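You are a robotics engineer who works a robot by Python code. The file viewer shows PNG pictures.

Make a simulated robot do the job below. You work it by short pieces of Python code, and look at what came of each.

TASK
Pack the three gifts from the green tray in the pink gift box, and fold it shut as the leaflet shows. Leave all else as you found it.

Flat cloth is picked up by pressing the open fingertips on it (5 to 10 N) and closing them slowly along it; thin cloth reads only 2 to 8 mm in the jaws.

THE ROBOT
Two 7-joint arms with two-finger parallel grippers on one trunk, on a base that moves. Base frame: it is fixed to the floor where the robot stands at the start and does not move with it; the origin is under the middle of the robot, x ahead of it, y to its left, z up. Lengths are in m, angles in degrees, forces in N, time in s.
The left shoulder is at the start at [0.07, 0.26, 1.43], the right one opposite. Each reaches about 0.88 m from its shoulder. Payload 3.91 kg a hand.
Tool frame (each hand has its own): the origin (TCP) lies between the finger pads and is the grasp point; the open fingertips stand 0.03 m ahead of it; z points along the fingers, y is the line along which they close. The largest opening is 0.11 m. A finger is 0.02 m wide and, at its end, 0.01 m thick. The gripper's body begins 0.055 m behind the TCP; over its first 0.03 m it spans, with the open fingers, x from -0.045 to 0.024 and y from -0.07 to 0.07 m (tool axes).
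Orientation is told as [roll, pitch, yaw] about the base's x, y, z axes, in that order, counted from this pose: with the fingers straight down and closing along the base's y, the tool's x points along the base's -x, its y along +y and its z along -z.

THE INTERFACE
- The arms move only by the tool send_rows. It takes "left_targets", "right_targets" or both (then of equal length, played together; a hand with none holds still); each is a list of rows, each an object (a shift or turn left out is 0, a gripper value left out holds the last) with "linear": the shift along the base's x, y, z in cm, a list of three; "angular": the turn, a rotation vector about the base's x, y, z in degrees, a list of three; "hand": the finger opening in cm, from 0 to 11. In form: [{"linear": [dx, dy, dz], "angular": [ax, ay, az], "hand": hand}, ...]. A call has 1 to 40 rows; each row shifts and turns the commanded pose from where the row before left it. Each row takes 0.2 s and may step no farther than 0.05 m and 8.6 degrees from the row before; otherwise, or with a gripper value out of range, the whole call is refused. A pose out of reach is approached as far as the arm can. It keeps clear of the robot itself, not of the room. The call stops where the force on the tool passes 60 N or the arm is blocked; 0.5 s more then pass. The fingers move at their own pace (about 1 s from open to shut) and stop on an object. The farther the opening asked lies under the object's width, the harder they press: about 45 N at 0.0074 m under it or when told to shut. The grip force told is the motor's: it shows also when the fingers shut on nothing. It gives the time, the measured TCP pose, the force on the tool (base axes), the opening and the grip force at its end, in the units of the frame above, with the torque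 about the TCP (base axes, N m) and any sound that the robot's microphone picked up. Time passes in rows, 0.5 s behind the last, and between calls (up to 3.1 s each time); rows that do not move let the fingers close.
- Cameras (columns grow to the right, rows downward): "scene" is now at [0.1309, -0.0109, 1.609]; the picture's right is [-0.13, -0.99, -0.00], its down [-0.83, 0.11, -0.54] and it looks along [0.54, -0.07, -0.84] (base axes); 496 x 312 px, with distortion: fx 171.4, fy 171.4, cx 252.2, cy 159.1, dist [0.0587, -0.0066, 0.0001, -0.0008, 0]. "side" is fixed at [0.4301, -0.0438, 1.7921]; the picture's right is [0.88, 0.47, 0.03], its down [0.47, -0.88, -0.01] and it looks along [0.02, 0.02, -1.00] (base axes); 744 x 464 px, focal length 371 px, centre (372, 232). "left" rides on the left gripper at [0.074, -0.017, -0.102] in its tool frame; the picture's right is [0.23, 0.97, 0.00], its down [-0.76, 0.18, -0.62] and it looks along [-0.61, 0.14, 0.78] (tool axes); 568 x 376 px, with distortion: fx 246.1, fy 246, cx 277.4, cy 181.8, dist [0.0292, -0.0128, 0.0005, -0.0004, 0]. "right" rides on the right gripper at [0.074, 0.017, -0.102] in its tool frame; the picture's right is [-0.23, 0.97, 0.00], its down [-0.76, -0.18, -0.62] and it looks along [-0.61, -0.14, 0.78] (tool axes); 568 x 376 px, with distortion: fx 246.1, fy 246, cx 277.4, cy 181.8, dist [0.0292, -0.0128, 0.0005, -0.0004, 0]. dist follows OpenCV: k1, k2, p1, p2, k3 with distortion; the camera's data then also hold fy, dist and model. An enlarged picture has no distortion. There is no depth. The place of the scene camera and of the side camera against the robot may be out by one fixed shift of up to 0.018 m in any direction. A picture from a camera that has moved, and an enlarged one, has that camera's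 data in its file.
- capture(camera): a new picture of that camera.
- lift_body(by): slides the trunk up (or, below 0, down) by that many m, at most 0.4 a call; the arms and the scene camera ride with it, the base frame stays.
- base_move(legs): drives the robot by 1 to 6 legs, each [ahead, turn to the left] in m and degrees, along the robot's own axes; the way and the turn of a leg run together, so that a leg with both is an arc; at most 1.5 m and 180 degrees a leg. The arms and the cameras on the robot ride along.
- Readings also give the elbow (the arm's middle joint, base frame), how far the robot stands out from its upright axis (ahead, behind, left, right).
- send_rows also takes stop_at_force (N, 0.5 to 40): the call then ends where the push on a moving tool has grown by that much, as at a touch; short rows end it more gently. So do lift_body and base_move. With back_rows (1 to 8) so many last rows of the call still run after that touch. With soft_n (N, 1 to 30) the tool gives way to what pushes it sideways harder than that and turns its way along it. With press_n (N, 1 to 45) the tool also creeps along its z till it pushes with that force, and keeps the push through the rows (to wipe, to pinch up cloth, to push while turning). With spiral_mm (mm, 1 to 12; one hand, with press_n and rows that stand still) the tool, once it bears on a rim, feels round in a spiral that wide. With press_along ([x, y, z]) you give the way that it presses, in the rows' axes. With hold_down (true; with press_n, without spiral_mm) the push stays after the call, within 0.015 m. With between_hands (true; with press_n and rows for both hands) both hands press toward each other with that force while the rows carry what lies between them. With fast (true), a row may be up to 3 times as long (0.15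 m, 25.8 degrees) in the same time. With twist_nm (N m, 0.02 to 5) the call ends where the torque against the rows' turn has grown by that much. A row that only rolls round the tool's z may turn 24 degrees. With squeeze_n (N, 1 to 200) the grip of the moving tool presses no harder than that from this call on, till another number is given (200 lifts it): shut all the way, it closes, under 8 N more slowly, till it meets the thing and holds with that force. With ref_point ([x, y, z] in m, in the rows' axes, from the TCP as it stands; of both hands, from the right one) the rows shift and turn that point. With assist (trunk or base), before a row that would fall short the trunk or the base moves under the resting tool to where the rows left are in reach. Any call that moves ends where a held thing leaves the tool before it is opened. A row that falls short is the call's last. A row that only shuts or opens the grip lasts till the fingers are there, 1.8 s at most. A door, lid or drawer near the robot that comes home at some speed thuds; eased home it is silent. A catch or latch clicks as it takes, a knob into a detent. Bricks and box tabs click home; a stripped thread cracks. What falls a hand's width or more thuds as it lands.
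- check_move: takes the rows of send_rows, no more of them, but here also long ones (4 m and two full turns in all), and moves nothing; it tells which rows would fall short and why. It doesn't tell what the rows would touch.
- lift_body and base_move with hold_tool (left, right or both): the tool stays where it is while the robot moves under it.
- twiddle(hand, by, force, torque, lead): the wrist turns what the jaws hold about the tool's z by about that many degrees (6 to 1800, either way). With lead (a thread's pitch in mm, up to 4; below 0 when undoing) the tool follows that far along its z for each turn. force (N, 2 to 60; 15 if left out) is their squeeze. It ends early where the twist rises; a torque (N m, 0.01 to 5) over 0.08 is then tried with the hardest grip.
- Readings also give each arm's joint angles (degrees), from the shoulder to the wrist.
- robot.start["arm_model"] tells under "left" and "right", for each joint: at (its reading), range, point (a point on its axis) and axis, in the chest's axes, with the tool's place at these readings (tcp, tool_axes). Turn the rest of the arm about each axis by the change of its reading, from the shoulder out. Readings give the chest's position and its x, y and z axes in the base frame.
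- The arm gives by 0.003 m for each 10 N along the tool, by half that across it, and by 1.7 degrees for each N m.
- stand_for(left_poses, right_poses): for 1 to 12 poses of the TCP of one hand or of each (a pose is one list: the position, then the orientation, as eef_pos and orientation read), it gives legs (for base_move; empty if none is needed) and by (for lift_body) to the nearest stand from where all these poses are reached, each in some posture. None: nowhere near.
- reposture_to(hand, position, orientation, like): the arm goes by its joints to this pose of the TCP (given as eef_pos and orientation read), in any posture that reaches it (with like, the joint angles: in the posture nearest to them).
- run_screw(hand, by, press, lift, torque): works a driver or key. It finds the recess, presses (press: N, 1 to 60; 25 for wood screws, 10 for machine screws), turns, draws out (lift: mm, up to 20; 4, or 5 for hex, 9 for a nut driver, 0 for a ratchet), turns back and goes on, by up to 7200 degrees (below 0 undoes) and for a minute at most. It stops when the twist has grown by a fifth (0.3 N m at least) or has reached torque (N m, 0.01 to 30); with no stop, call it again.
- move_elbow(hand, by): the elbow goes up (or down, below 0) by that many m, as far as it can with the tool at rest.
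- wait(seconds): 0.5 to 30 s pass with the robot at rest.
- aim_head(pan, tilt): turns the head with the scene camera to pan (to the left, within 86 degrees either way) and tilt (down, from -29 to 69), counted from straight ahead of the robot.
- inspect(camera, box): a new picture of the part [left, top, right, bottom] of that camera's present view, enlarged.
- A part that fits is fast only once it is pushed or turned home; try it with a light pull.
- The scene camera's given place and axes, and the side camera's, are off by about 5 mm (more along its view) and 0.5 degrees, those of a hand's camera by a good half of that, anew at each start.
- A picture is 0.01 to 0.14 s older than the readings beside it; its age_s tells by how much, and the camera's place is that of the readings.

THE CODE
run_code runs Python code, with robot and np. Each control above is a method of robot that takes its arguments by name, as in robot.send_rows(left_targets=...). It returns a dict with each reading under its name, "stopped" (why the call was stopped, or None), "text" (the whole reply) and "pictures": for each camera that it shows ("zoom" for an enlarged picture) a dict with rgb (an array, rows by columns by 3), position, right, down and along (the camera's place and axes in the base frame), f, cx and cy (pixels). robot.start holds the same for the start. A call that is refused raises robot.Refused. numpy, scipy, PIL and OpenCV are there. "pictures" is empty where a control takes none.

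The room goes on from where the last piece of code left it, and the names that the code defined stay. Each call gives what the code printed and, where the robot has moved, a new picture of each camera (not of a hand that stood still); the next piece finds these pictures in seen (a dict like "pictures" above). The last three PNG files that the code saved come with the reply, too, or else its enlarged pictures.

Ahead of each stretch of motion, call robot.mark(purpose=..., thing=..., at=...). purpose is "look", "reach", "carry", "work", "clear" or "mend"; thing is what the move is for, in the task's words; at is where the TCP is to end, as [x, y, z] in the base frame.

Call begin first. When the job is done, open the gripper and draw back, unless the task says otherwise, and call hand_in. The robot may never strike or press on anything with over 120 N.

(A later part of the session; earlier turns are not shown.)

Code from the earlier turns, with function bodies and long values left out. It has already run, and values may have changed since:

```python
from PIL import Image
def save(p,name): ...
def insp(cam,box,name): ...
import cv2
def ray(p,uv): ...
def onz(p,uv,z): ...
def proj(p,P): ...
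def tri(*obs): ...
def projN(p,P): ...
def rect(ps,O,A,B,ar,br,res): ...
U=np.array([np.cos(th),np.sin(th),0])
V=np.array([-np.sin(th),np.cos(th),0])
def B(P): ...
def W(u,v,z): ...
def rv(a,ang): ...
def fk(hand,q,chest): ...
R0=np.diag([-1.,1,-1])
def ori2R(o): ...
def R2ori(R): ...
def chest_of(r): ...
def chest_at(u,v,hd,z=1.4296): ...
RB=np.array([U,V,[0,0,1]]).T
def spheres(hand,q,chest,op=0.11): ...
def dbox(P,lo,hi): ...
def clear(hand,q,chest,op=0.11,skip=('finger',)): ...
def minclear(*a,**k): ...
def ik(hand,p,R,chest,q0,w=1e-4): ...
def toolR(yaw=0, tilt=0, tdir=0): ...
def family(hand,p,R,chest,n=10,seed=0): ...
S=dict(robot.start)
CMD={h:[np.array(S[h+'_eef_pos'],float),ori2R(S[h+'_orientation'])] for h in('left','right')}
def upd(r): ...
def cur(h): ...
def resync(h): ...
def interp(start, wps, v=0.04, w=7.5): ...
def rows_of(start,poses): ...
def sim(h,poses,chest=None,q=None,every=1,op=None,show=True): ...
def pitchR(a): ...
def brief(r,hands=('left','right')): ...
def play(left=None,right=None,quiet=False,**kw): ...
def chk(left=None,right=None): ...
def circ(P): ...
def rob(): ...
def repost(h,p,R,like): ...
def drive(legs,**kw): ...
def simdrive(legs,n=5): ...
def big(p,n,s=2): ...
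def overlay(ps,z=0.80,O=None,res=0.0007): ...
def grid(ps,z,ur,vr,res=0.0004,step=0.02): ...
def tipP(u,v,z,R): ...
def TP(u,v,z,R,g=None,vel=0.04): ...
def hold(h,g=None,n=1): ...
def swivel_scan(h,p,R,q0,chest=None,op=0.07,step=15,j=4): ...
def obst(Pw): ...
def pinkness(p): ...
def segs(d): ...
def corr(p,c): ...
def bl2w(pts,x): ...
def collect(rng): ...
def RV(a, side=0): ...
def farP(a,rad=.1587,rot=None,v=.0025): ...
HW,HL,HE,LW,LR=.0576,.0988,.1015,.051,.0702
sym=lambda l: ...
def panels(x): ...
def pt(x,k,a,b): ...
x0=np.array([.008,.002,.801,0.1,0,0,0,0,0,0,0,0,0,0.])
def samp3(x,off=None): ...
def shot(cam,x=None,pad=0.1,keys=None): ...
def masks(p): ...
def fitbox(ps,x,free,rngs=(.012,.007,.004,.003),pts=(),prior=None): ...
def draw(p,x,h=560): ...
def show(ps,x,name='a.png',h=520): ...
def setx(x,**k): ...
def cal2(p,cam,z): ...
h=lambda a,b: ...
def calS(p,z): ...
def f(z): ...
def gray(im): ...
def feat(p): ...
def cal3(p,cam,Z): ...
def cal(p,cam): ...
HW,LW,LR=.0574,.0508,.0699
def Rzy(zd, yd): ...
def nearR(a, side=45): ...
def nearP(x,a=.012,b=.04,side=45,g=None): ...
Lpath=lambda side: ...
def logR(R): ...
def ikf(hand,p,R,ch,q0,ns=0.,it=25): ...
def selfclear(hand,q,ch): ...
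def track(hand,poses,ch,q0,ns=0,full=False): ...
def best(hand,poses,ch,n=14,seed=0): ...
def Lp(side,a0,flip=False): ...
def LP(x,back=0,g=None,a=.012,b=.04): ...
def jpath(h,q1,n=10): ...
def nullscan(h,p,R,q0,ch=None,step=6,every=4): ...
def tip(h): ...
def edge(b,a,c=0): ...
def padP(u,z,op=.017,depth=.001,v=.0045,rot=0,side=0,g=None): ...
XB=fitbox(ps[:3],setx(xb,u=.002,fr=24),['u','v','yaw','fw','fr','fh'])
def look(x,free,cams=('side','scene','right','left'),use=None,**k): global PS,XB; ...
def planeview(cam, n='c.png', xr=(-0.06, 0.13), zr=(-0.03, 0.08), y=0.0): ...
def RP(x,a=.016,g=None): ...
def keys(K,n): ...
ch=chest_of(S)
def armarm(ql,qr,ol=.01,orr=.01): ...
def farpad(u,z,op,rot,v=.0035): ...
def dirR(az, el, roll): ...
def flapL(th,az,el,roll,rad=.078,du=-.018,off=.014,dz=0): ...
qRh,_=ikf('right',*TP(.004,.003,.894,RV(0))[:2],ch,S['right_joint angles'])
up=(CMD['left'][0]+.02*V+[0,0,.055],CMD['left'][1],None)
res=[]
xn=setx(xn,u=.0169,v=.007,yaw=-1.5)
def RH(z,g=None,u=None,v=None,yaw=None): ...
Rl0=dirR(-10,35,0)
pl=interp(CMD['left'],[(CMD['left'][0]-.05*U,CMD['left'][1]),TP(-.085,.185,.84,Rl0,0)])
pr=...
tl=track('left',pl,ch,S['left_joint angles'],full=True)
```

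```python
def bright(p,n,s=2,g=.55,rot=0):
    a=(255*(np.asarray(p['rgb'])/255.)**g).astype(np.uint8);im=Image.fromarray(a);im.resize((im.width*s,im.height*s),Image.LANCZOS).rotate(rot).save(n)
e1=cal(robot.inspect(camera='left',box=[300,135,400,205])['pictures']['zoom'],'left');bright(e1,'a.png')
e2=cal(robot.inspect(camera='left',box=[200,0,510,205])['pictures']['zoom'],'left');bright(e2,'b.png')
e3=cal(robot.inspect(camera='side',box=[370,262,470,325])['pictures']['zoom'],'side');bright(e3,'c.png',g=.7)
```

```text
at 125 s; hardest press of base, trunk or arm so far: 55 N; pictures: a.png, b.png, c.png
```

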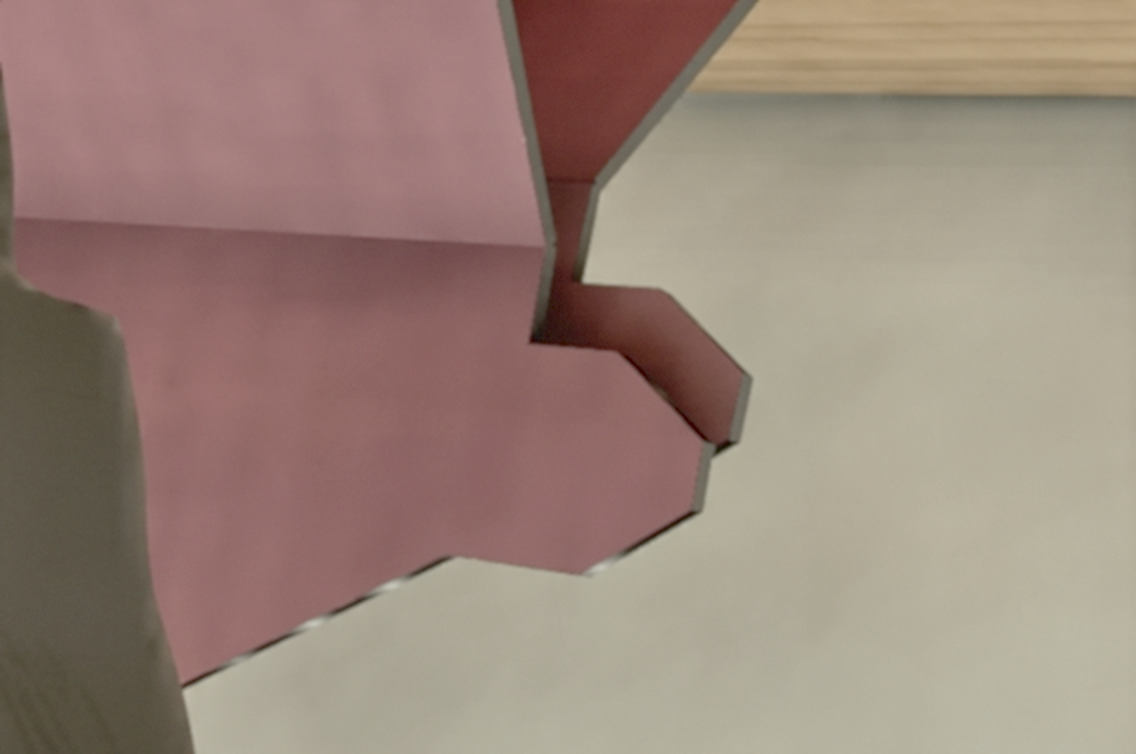

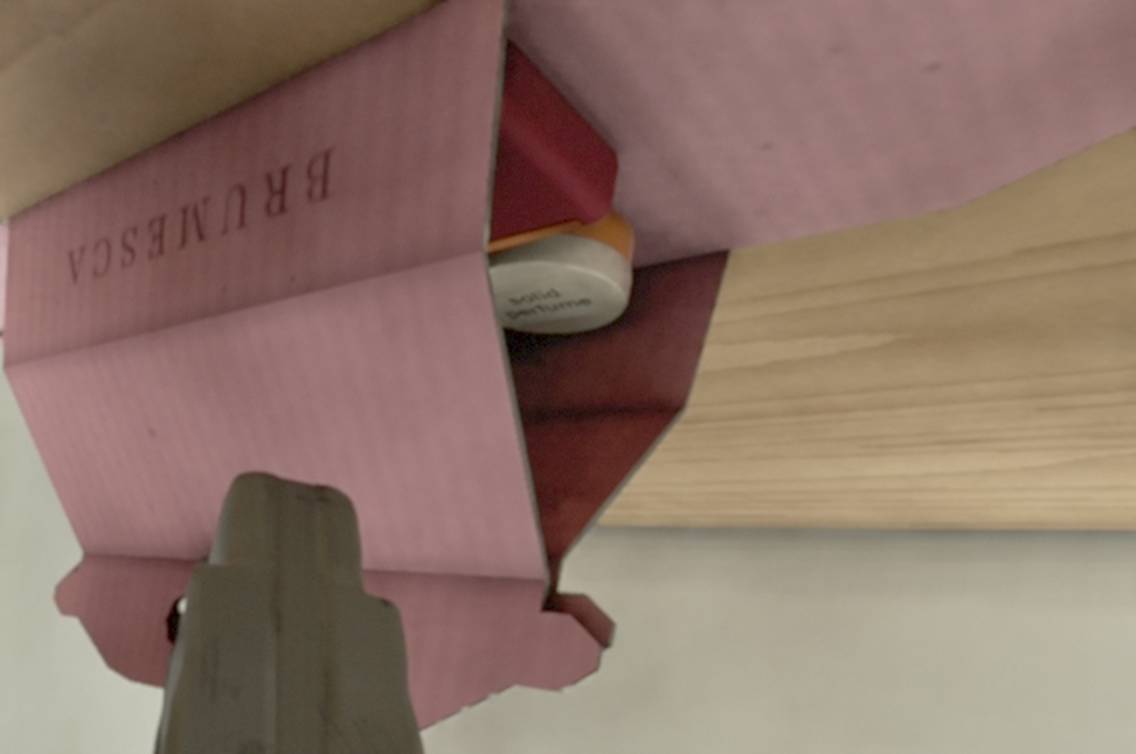

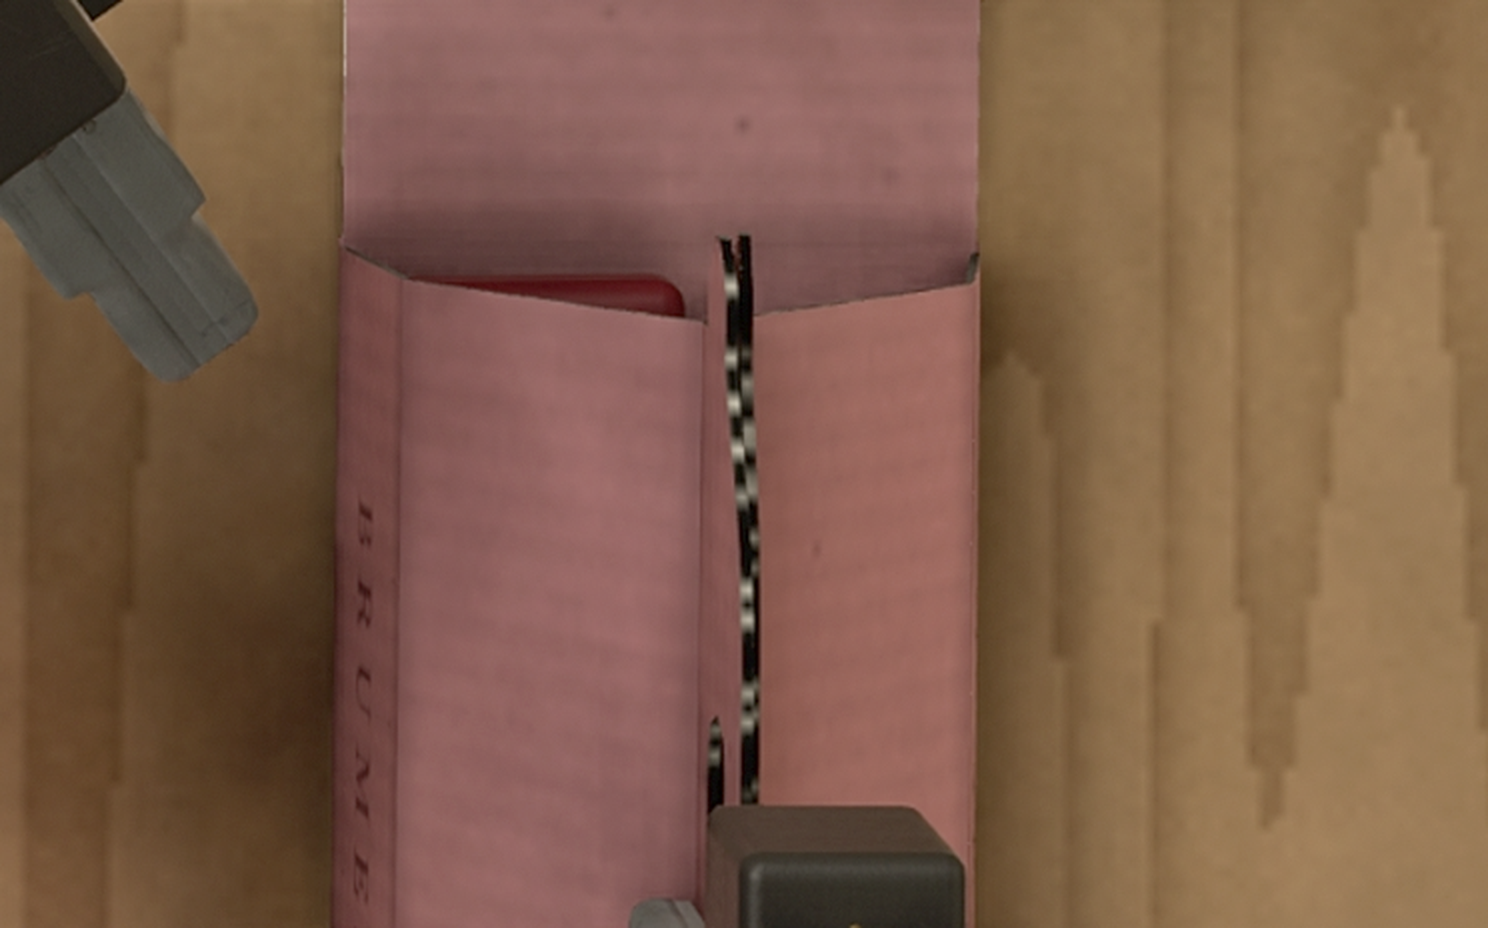

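```python
xn=setx(xn,u=.0213,v=.009,yaw=-1.5)
pr=[RH(.905,1.0,u=.019,v=.0075),RH(.903,u=.0205,v=.0075),RH(.900,v=.0075),RH(.897,v=.0075),RH(.894,v=.0075),RH(.892,v=.0075)]
robot.mark(purpose='work',thing='both handles of the gift box',at=pr[-1][0].tolist())
r=play(right=pr+pr[-1:]*2);print(tip('right'))
def ends():
    global e1,e2,e3
    e1=cal(robot.inspect(camera='left',box=[300,125,400,195])['pictures']['zoom'],'left');bright(e1,'b.png')
    e3=cal(robot.inspect(camera='side',box=[370,262,470,325])['pictures']['zoom'],'side');bright(e3,'c.png',g=.7)
look(xn,['u','v','yaw'],use=('side','scene'),rngs=(.005,.004,.003));ends()
```

```text
t 126.7 stopped: None {'left_mean force': [0.15, -0.3, 0.22], 'right_mean force': [0.25, -1.42, 9.89], "right joints allow a turn about the tool's z of": [70.0, -270.0], 'hardest press of base, trunk or arm so far': '55 N', 'stops so far': 1} chest z 1.3691
  right B [0.0199 0.0083 0.9259] err mm [-1.6  0.   3.9] deg 0.1 F(B) [-0.5 -1.8  8.9] M(B) [-0.03  0.01  0.  ] w 0.0097 gf 2.1 q [  78.   34. -113.  114.  -66.  -21.   99.] (0.172, 'table', 'body')
[0.02   0.0083 0.8959]
[116, 116] med mm 0.83 u=21.9 v=9.8 z=800.8 yaw=-1.5 roll=0.0 pitch=0.0 fw=90.0 fr=54.0 fh=-54.0 nw=90.0 nr=54.0 nh=-54.0 le=0.0 re=0.0
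at 127 s; hardest press of base, trunk or arm so far: 55 N; pictures: scene, right, side, a.png, b.png, c.png
```

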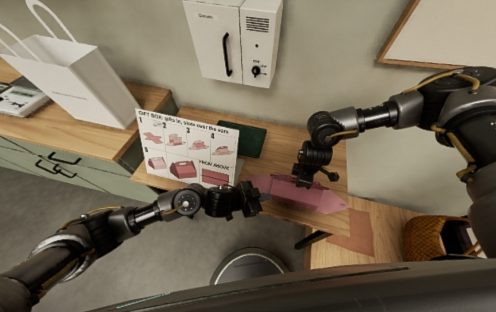

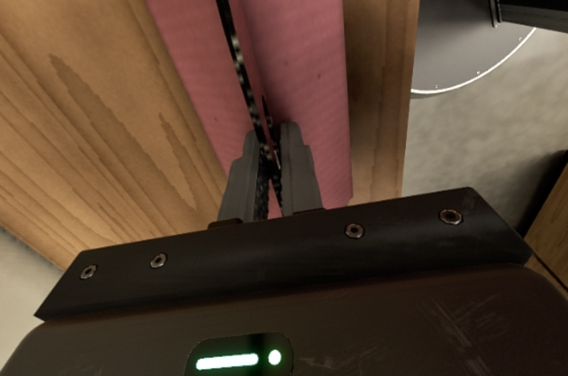

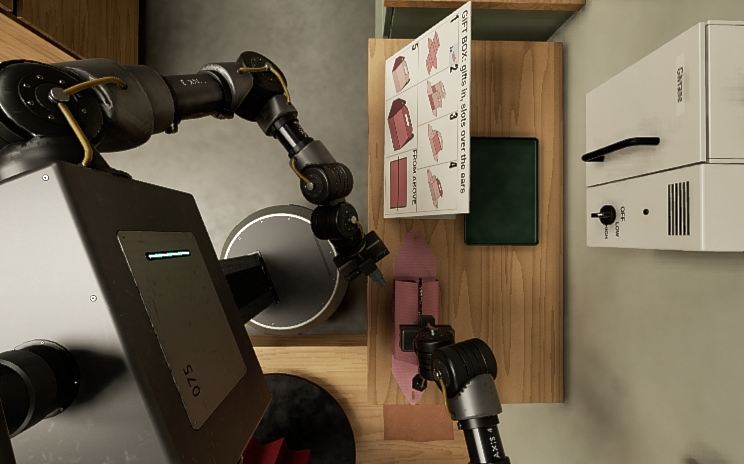

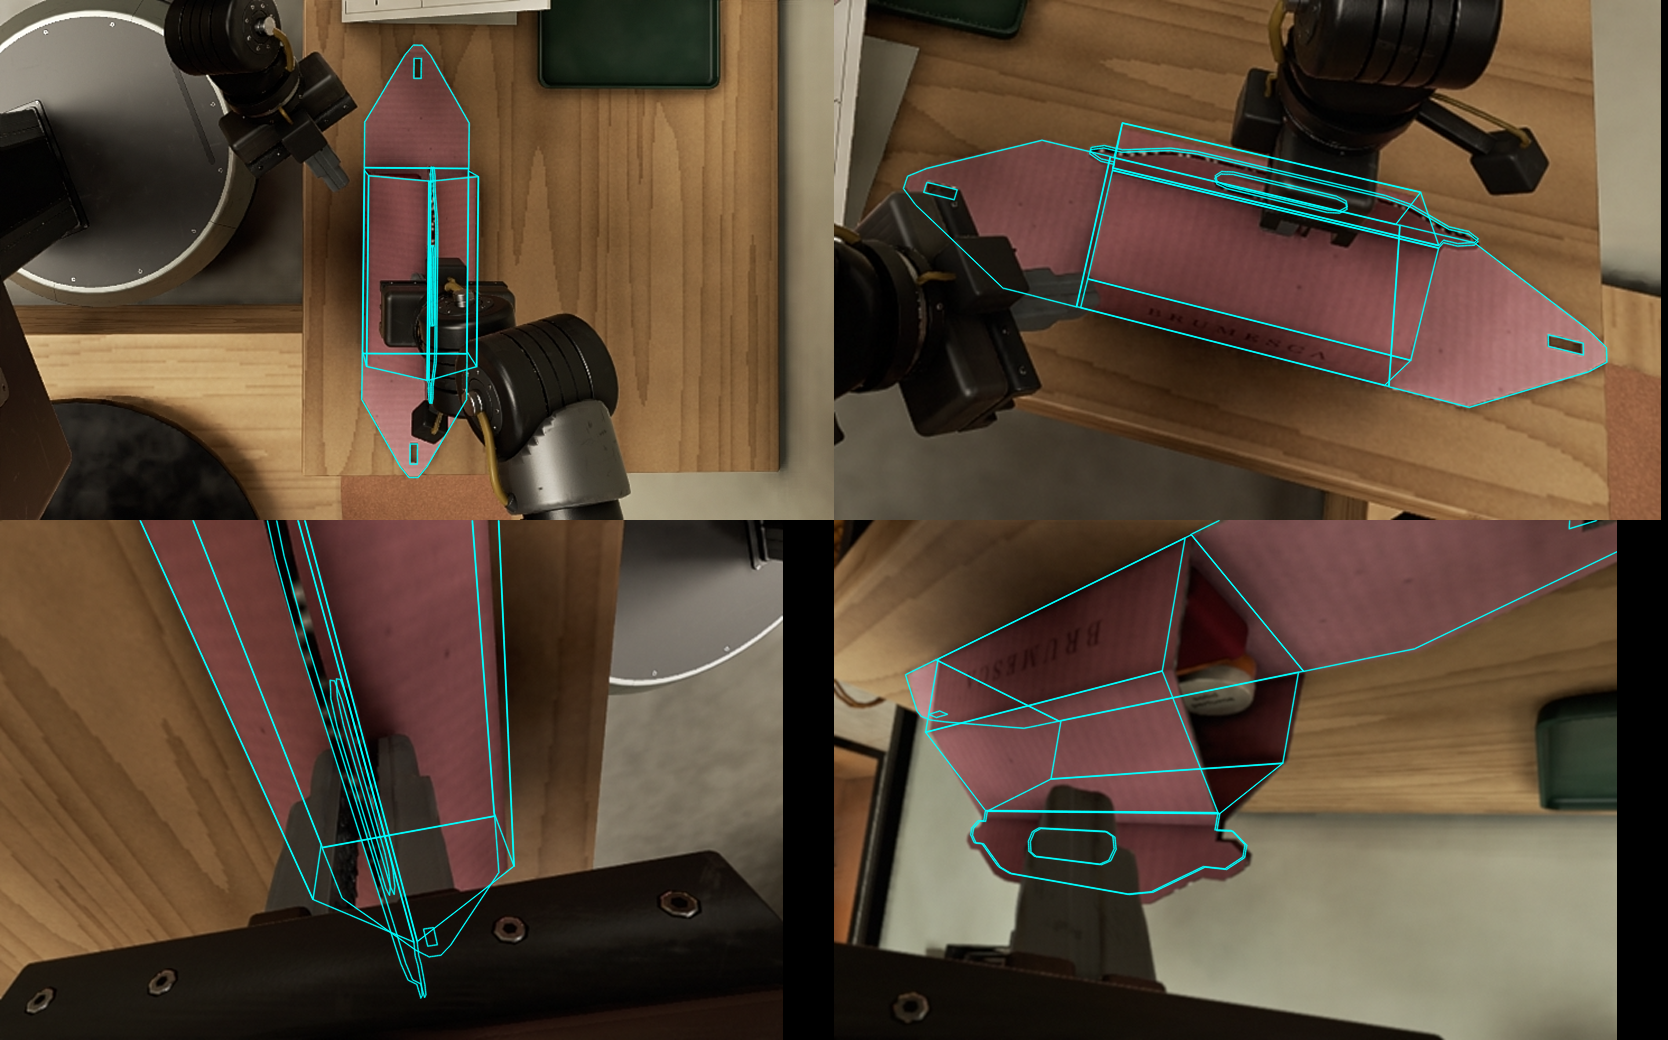

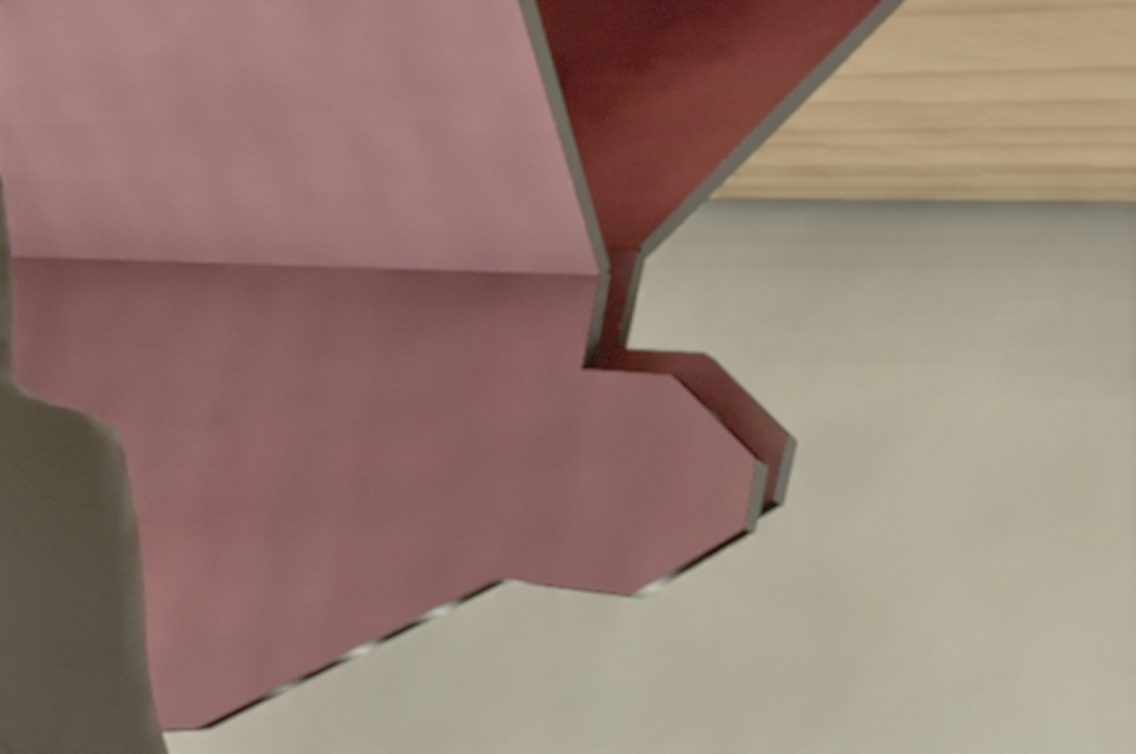

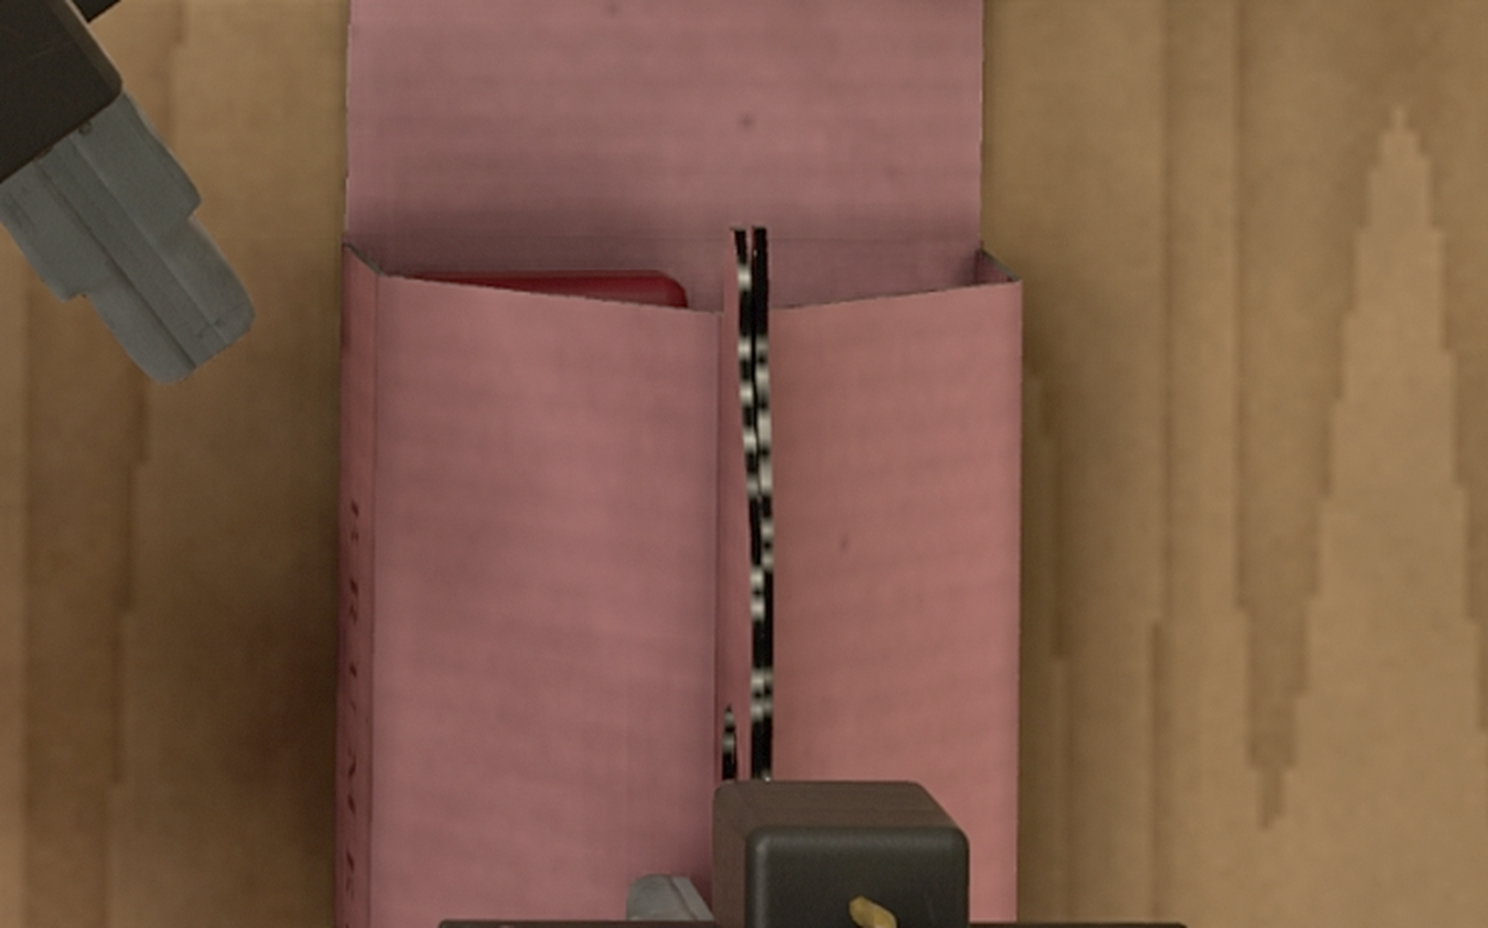

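```python
r=play(right=[RH(.892,0,u=.0225,v=.0075)]*3,squeeze_n=35);print(tip('right'))
xn=setx(xn,u=.0219,v=.0095)
look(xn,['u','v','yaw'],use=('side','scene'),rngs=(.005,.004,.003));ends()
def earview(p,x,n='b.png',du=0):
    o,d,e,_,_=panels(x)['base'];O=o+(HW+du)*d;ez=np.cross(d,e);res=.0001;ar=(.06,.14);br=(.08,.14)
    M=rect([p],O,e,ez,ar,br,res);M=(255*(M/255.)**0.55).astype(np.uint8)
    for b in(.0982,.1201,.0918):
        y=int((br[1]-b)/res);cv2.line(M,(0,y),(800,y),(0,255,255),1);cv2.putText(M,'%.1f'%(b*1000),(2,y-3),0,.5,(255,255,0),1)
    xx=int((HL-ar[0])/res);cv2.line(M,(xx,0),(xx,600),(0,255,255),1)
    Image.fromarray(M).save(n)
earview(e1,XB)
```

```text
t 127.4 stopped: None {'left_mean force': [0.23, 0.03, -0.23], 'right_mean force': [-0.03, -1.84, 8.78], "right joints allow a turn about the tool's z of": [70.0, -270.0], 'hardest press of base, trunk or arm so far': '55 N', 'stops so far': 1} chest z 1.3691
  right B [0.0201 0.0088 0.9257] err mm [-2.7 -0.1  3.7] deg 0.1 F(B) [-1.1 -2.5  8.9] M(B) [ 0.02  0.12 -0.02] w 0.0052 gf 37.3 q [  78.   34. -113.  114.  -66.  -20.   99.] (0.172, 'table', 'body')
[0.02   0.0088 0.8957]
[131, 117] med mm 0.86 u=21.8 v=9.7 z=800.8 yaw=-1.6 roll=0.0 pitch=0.0 fw=90.0 fr=54.0 fh=-54.0 nw=90.0 nr=54.0 nh=-54.0 le=0.0 re=0.0
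at 127 s; hardest press of base, trunk or arm so far: 55 N; pictures: scene, right, side, a.png, c.png, b.png
```

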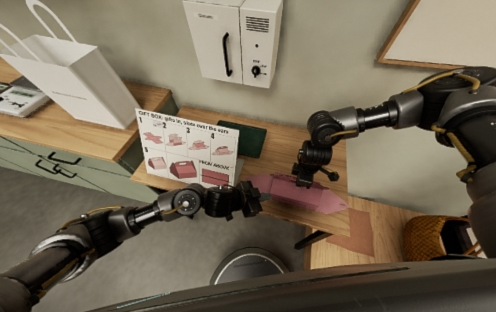

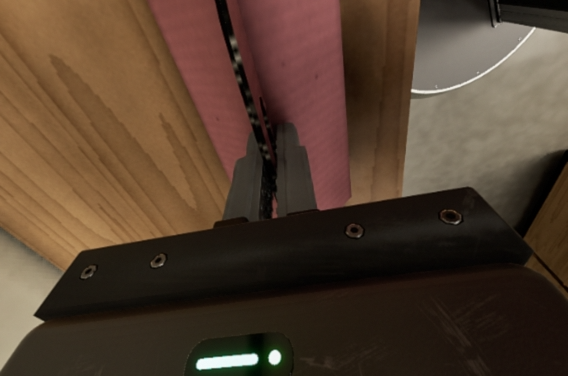

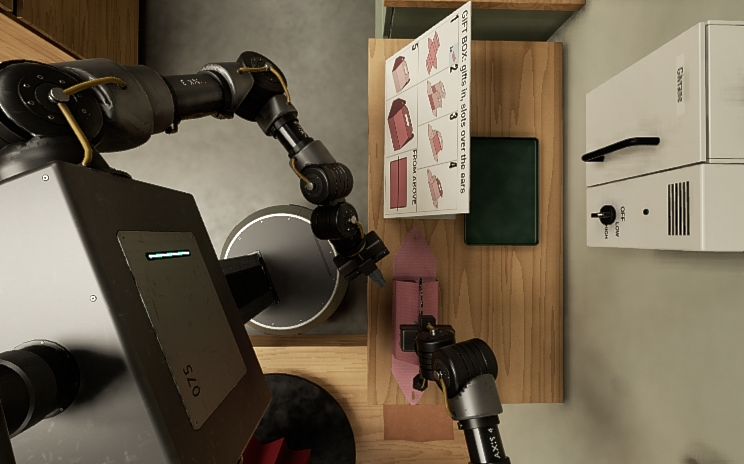

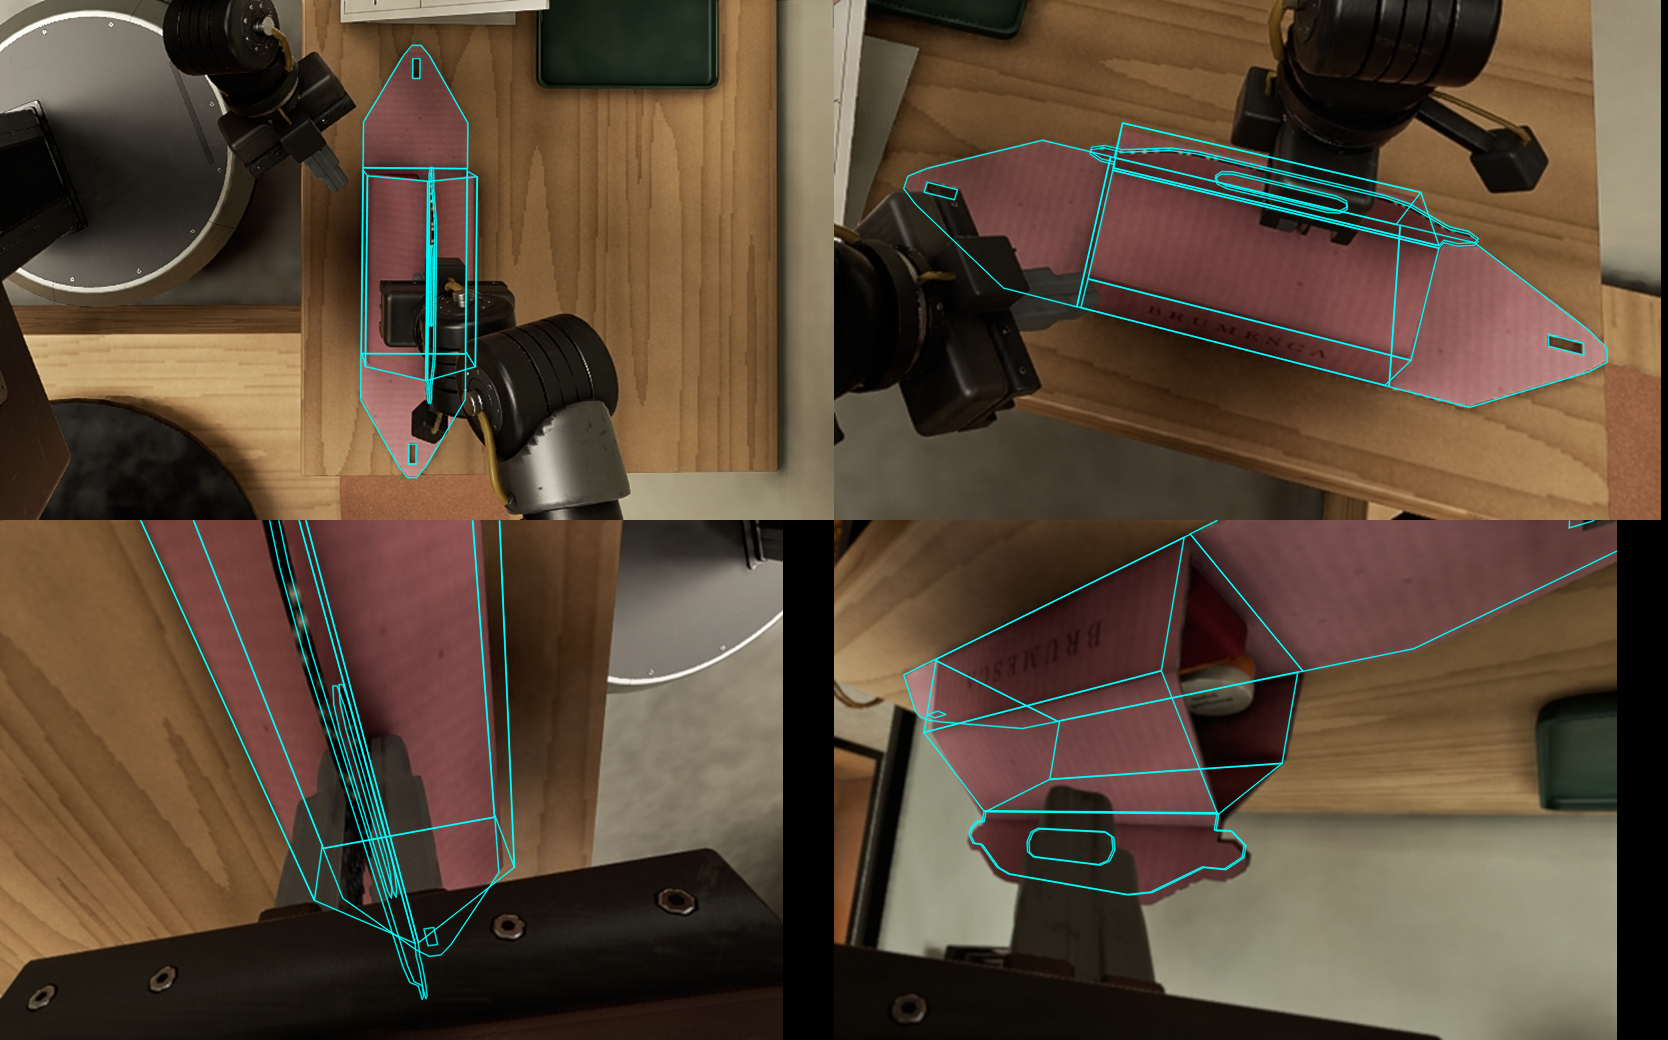

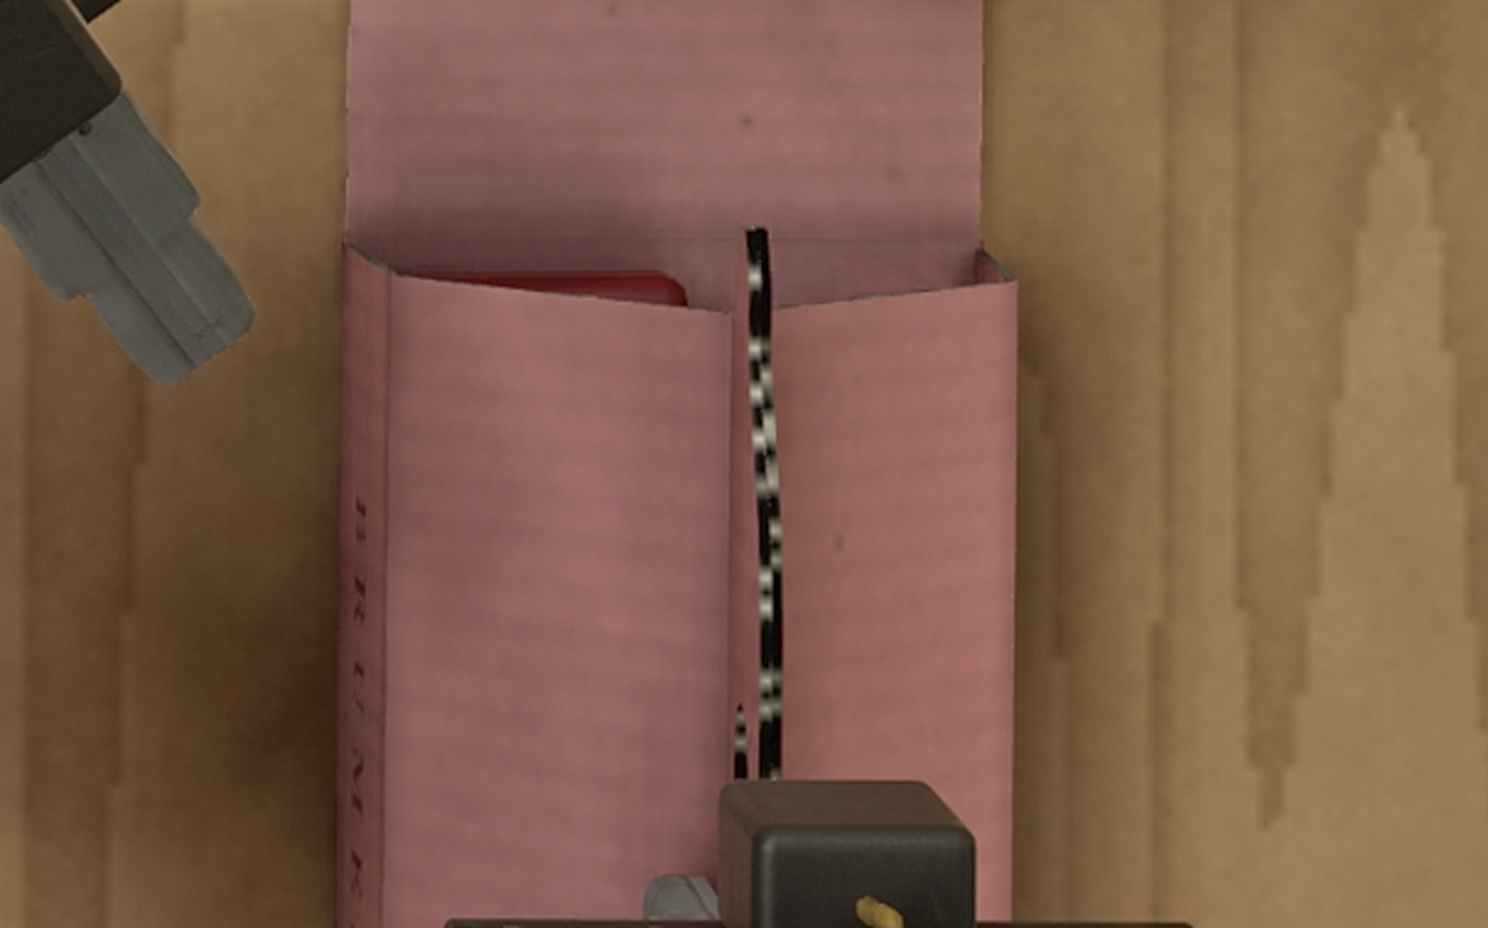

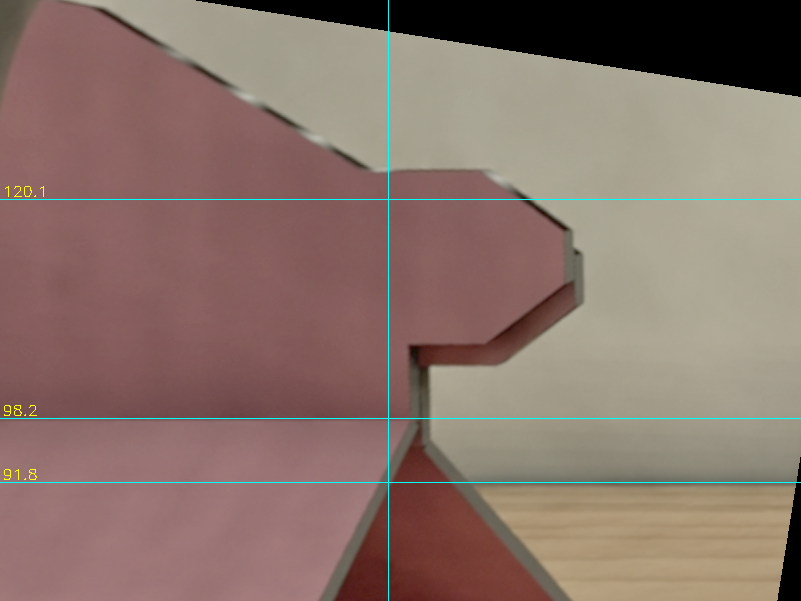

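```python
xn=setx(xn,u=.007,v=-.028,yaw=0)
pr=[RH(z,u=u,v=v,yaw=y) for z,u,v,y in[(.896,.0215,.008,-1.5),(.901,.021,.008,-1.5),(.907,.021,.008,-1.5),(.915,.021,.008,-1.5),(.924,.020,.006,-1.4),(.932,.017,-.002,-1.1),(.937,.013,-.012,-.7),(.939,.009,-.022,-.3),(.94,.007,-.029,0)]]
pl=interp(CMD['left'],[TP(-.085,.152,.825,Rl0,None,.014)])
tl=track('left',pl,ch,S['left_joint angles'],full=True);print(tl['q1'],tl['margin'],tl['clear'],tl['self'],len(pl))
if chk(left=pl,right=pr):
    robot.mark(purpose='reach',thing='left end flap of the gift box',at=pl[-1][0].tolist())
    r=play(left=pl,right=pr)
    look(setx(xn,z=.835,fw=100,fr=32,fh=-42,nw=100,nr=32,nh=-42),['u','v','z','yaw','roll','pitch','le','re'],use=('side','scene','left'),rngs=(.008,.005,.003))
    print(tip('right'),tip('left'))
```

```text
[3, 10, -79, 97, 45, -37, 6] 33 (0.073, 'table', 'body') 0.091 8
every row is in reach
t 129.6 stopped: None {"left joints allow a turn about the tool's z of": [220.0, -160.0], "right joints allow a turn about the tool's z of": [70.0, -270.0], 'hardest press of base, trunk or arm so far': '55 N', 'stops so far': 1} chest z 1.3672
  left B [-0.1087  0.1551  0.8426] err mm [ 1.  -0.7  0.4] deg 0.2 F(B) [ 0.1 -0.   0. ] M(B) [-0.05  0.03  0.01] w 0.0001 gf 35.2 q [  3.  10. -79.  97.  45. -37.   6.] (0.072, 'table', 'body')
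  right B [ 0.0057 -0.0271  0.972 ] err mm [-2.   1.1  2. ] deg 0.2 F(B) [ 0.1 -0.2 -2.4] M(B) [ 0.05  0.04 -0.01] w 0.0043 gf 33.2 q [  83.   41. -113.  125.  -70.  -20.  103.] (0.216, 'table', 'body')
[103, 154, 9] med mm 0.34 u=12.2 v=-26.1 z=838.3 yaw=-0.1 roll=3.1 pitch=0.9 fw=100.0 fr=32.0 fh=-42.0 nw=100.0 nr=32.0 nh=-42.0 le=-1.1 re=1.3
[ 0.0058 -0.027   0.942 ] [-0.0845  0.1509  0.8253]
at 130 s; hardest press of base, trunk or arm so far: 55 N; pictures: scene, right, left, side, a.png
```

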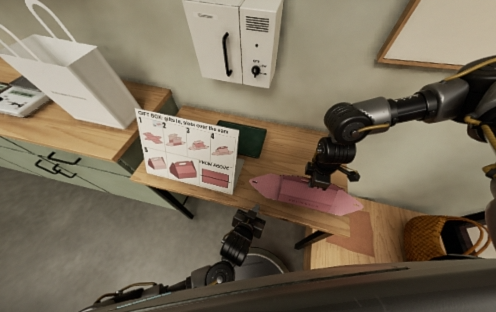

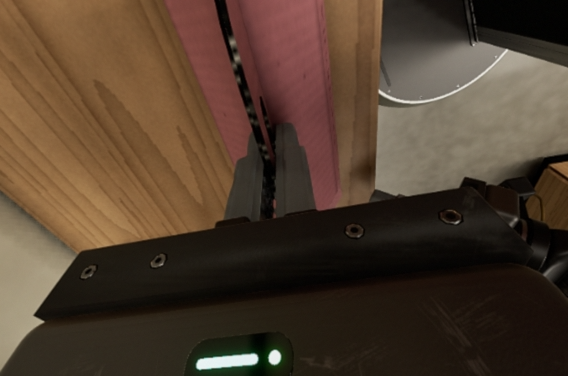

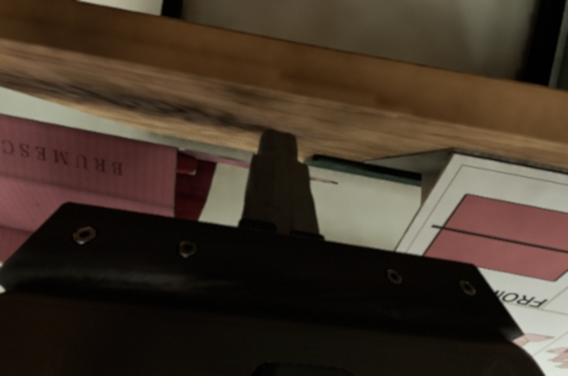

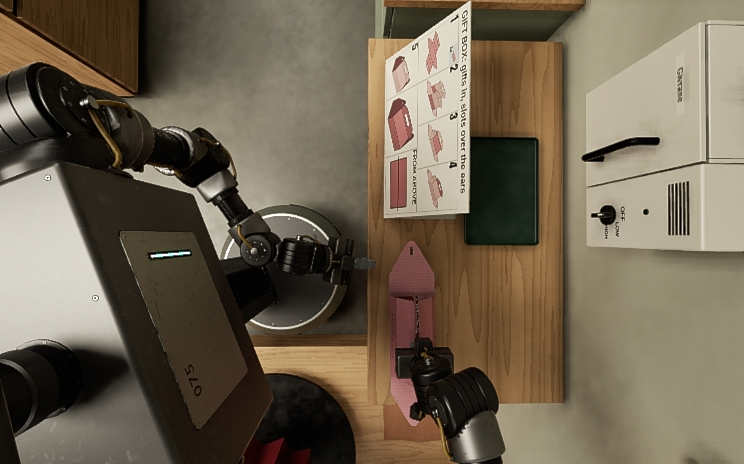

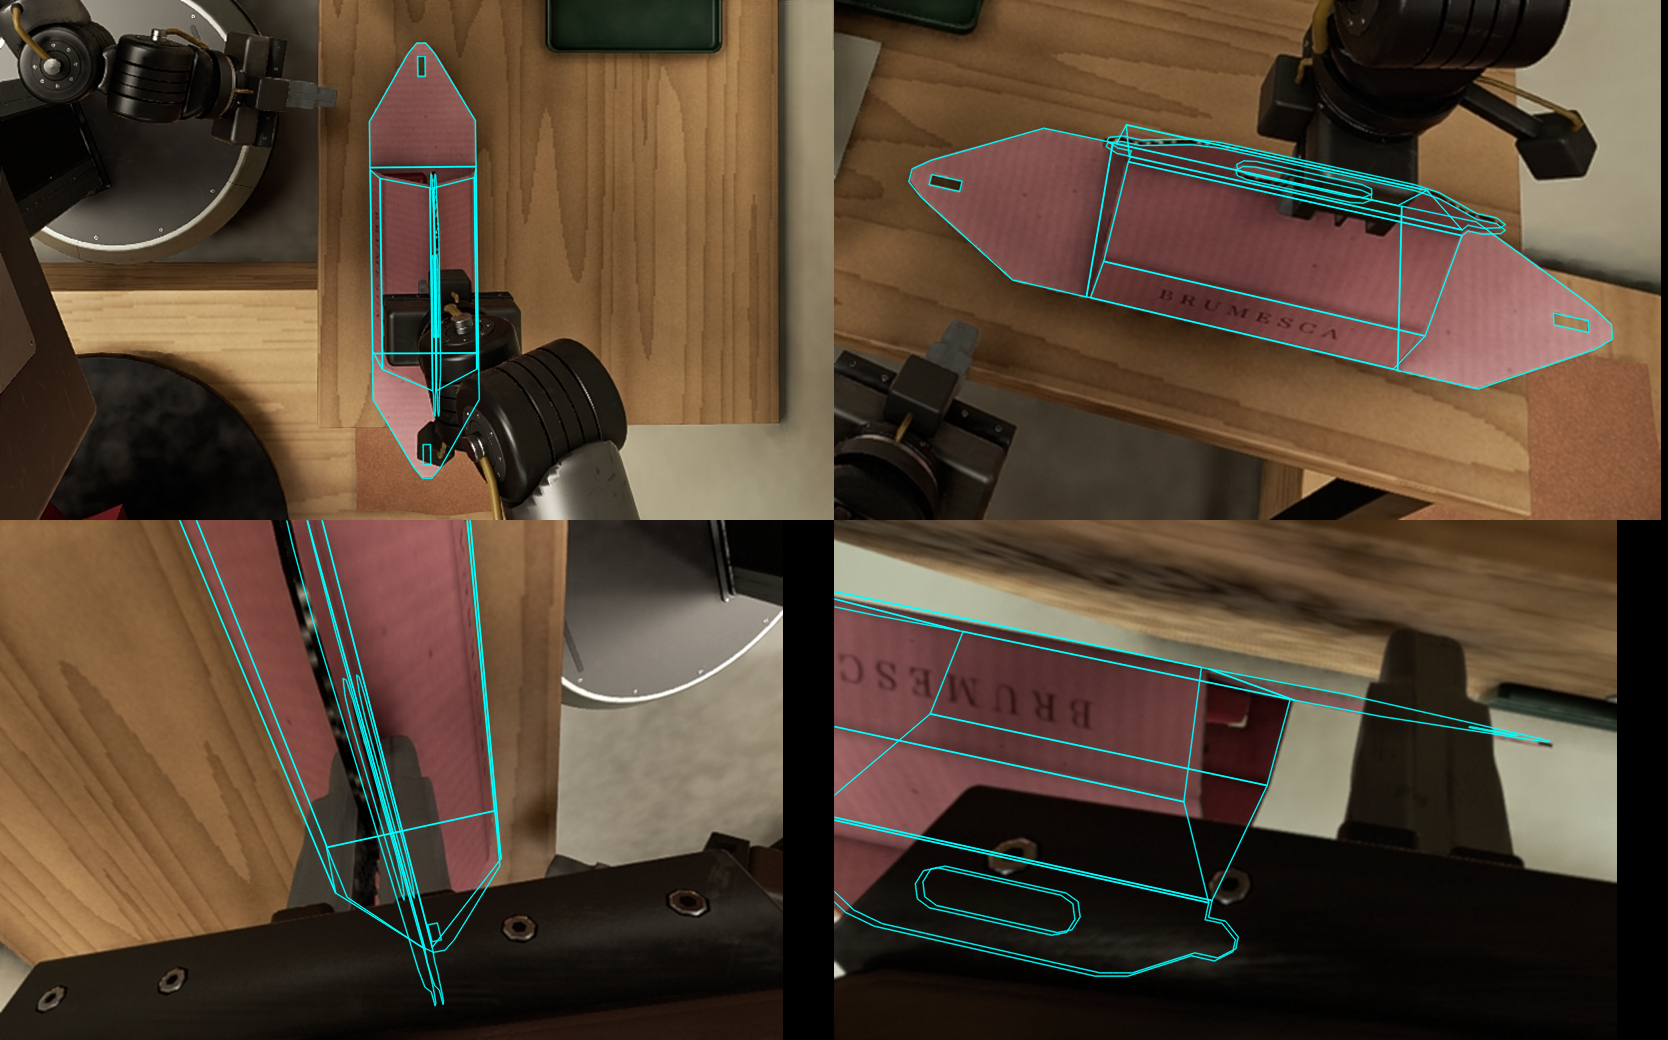

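```python
xn=setx(xn,u=.012,v=-.0265,yaw=0)
pl=interp(CMD['left'],[TP(-.055,.153,.8135,Rl0,None,.02),TP(-.006,.153,.8125,Rl0,None,.02)])
r=play(left=pl)
def fl(th,**k):
    s=np.clip((th-20)/70,0,1);return flapL(th,-10-25*s,35-7*s,0,**k)
pl=[fl(t) for t in(20,22,25,28,32,36,41,46,51,56,61,66,70)]
pr=[RH(z,u=u,v=-.029) for z,u in[(.931,.007),(.921,.007),(.911,.007),(.904,.0075),(.899,.010),(.895,.012),(.891,.0125),(.888,.0125)]]
tl=track('left',pl,ch,S['left_joint angles'],full=True);print(tl['q1'],tl['margin'],tl['clear'],armarm(tl['Q'][-1],S['right_joint angles']))
if chk(left=pl,right=pr):
    robot.mark(purpose='work',thing='left end flap of the gift box',at=fl(90)[0].tolist())
    r=play(left=pl,right=pr)
    look(setx(xn,le=72),['u','v','yaw','le'],use=('side','scene'),rngs=(.008,.005,.003))
    print(tip('right'),tip('left'))
    e3=cal(robot.inspect(camera='side',box=[370,262,470,325])['pictures']['zoom'],'side');bright(e3,'c.png',g=.7)
```

```text
t 131.2 stopped: None {"left joints allow a turn about the tool's z of": [270.0, -90.0], 'hardest press of base, trunk or arm so far': '55 N', 'stops so far': 1} chest z 1.3676
  left B [-0.0294  0.1565  0.8288] err mm [ 1.1 -0.3 -0.9] deg 0.2 F(B) [-0.3  0.5 -0.5] M(B) [ 0.   -0.01 -0.02] w 0.0001 gf 34.6 q [ 10.   5. -74.  85.  33. -37.  16.] (0.036, 'table', 'cam')
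[16, 11, -75, 95, 14, -36, 21] 28 (0.038, 'table', 'cam') (0.119, 'body', 'body')
every row is in reach
t 134.1 stopped: None {"left joints allow a turn about the tool's z of": [250.0, -130.0], "right joints allow a turn about the tool's z of": [80.0, -270.0], 'hardest press of base, trunk or arm so far': '55 N', 'stops so far': 1} chest z 1.3681
  left B [-0.0288  0.1263  0.8841] err mm [ 0.4 -0.5 -0.4] deg 0.3 F(B) [0.3 1.  1.1] M(B) [ 0.02 -0.01 -0.01] w 0.0001 gf 34.4 q [ 16.  11. -74.  95.  14. -36.  21.] (0.06, 'table', 'cam')
  right B [ 0.0128 -0.027   0.9241] err mm [-0.8  1.9  6.1] deg 0.1 F(B) [-0.1 -0.3 12.2] M(B) [-0.05  0.06 -0.07] w 0.0045 gf 34.6 q [  78.   40. -114.  117.  -64.  -23.   95.] (0.168, 'table', 'body')
[71, 100] med mm 0.74 u=12.0 v=-25.2 z=800.8 yaw=0.7 roll=0.0 pitch=0.0 fw=90.0 fr=54.0 fh=-54.0 nw=90.0 nr=54.0 nh=-54.0 le=72.4 re=0.0
[ 0.0128 -0.027   0.8941] [-0.0059  0.1141  0.8691]
at 134 s; hardest press of base, trunk or arm so far: 55 N; pictures: scene, right, left, side, a.png, c.png
```

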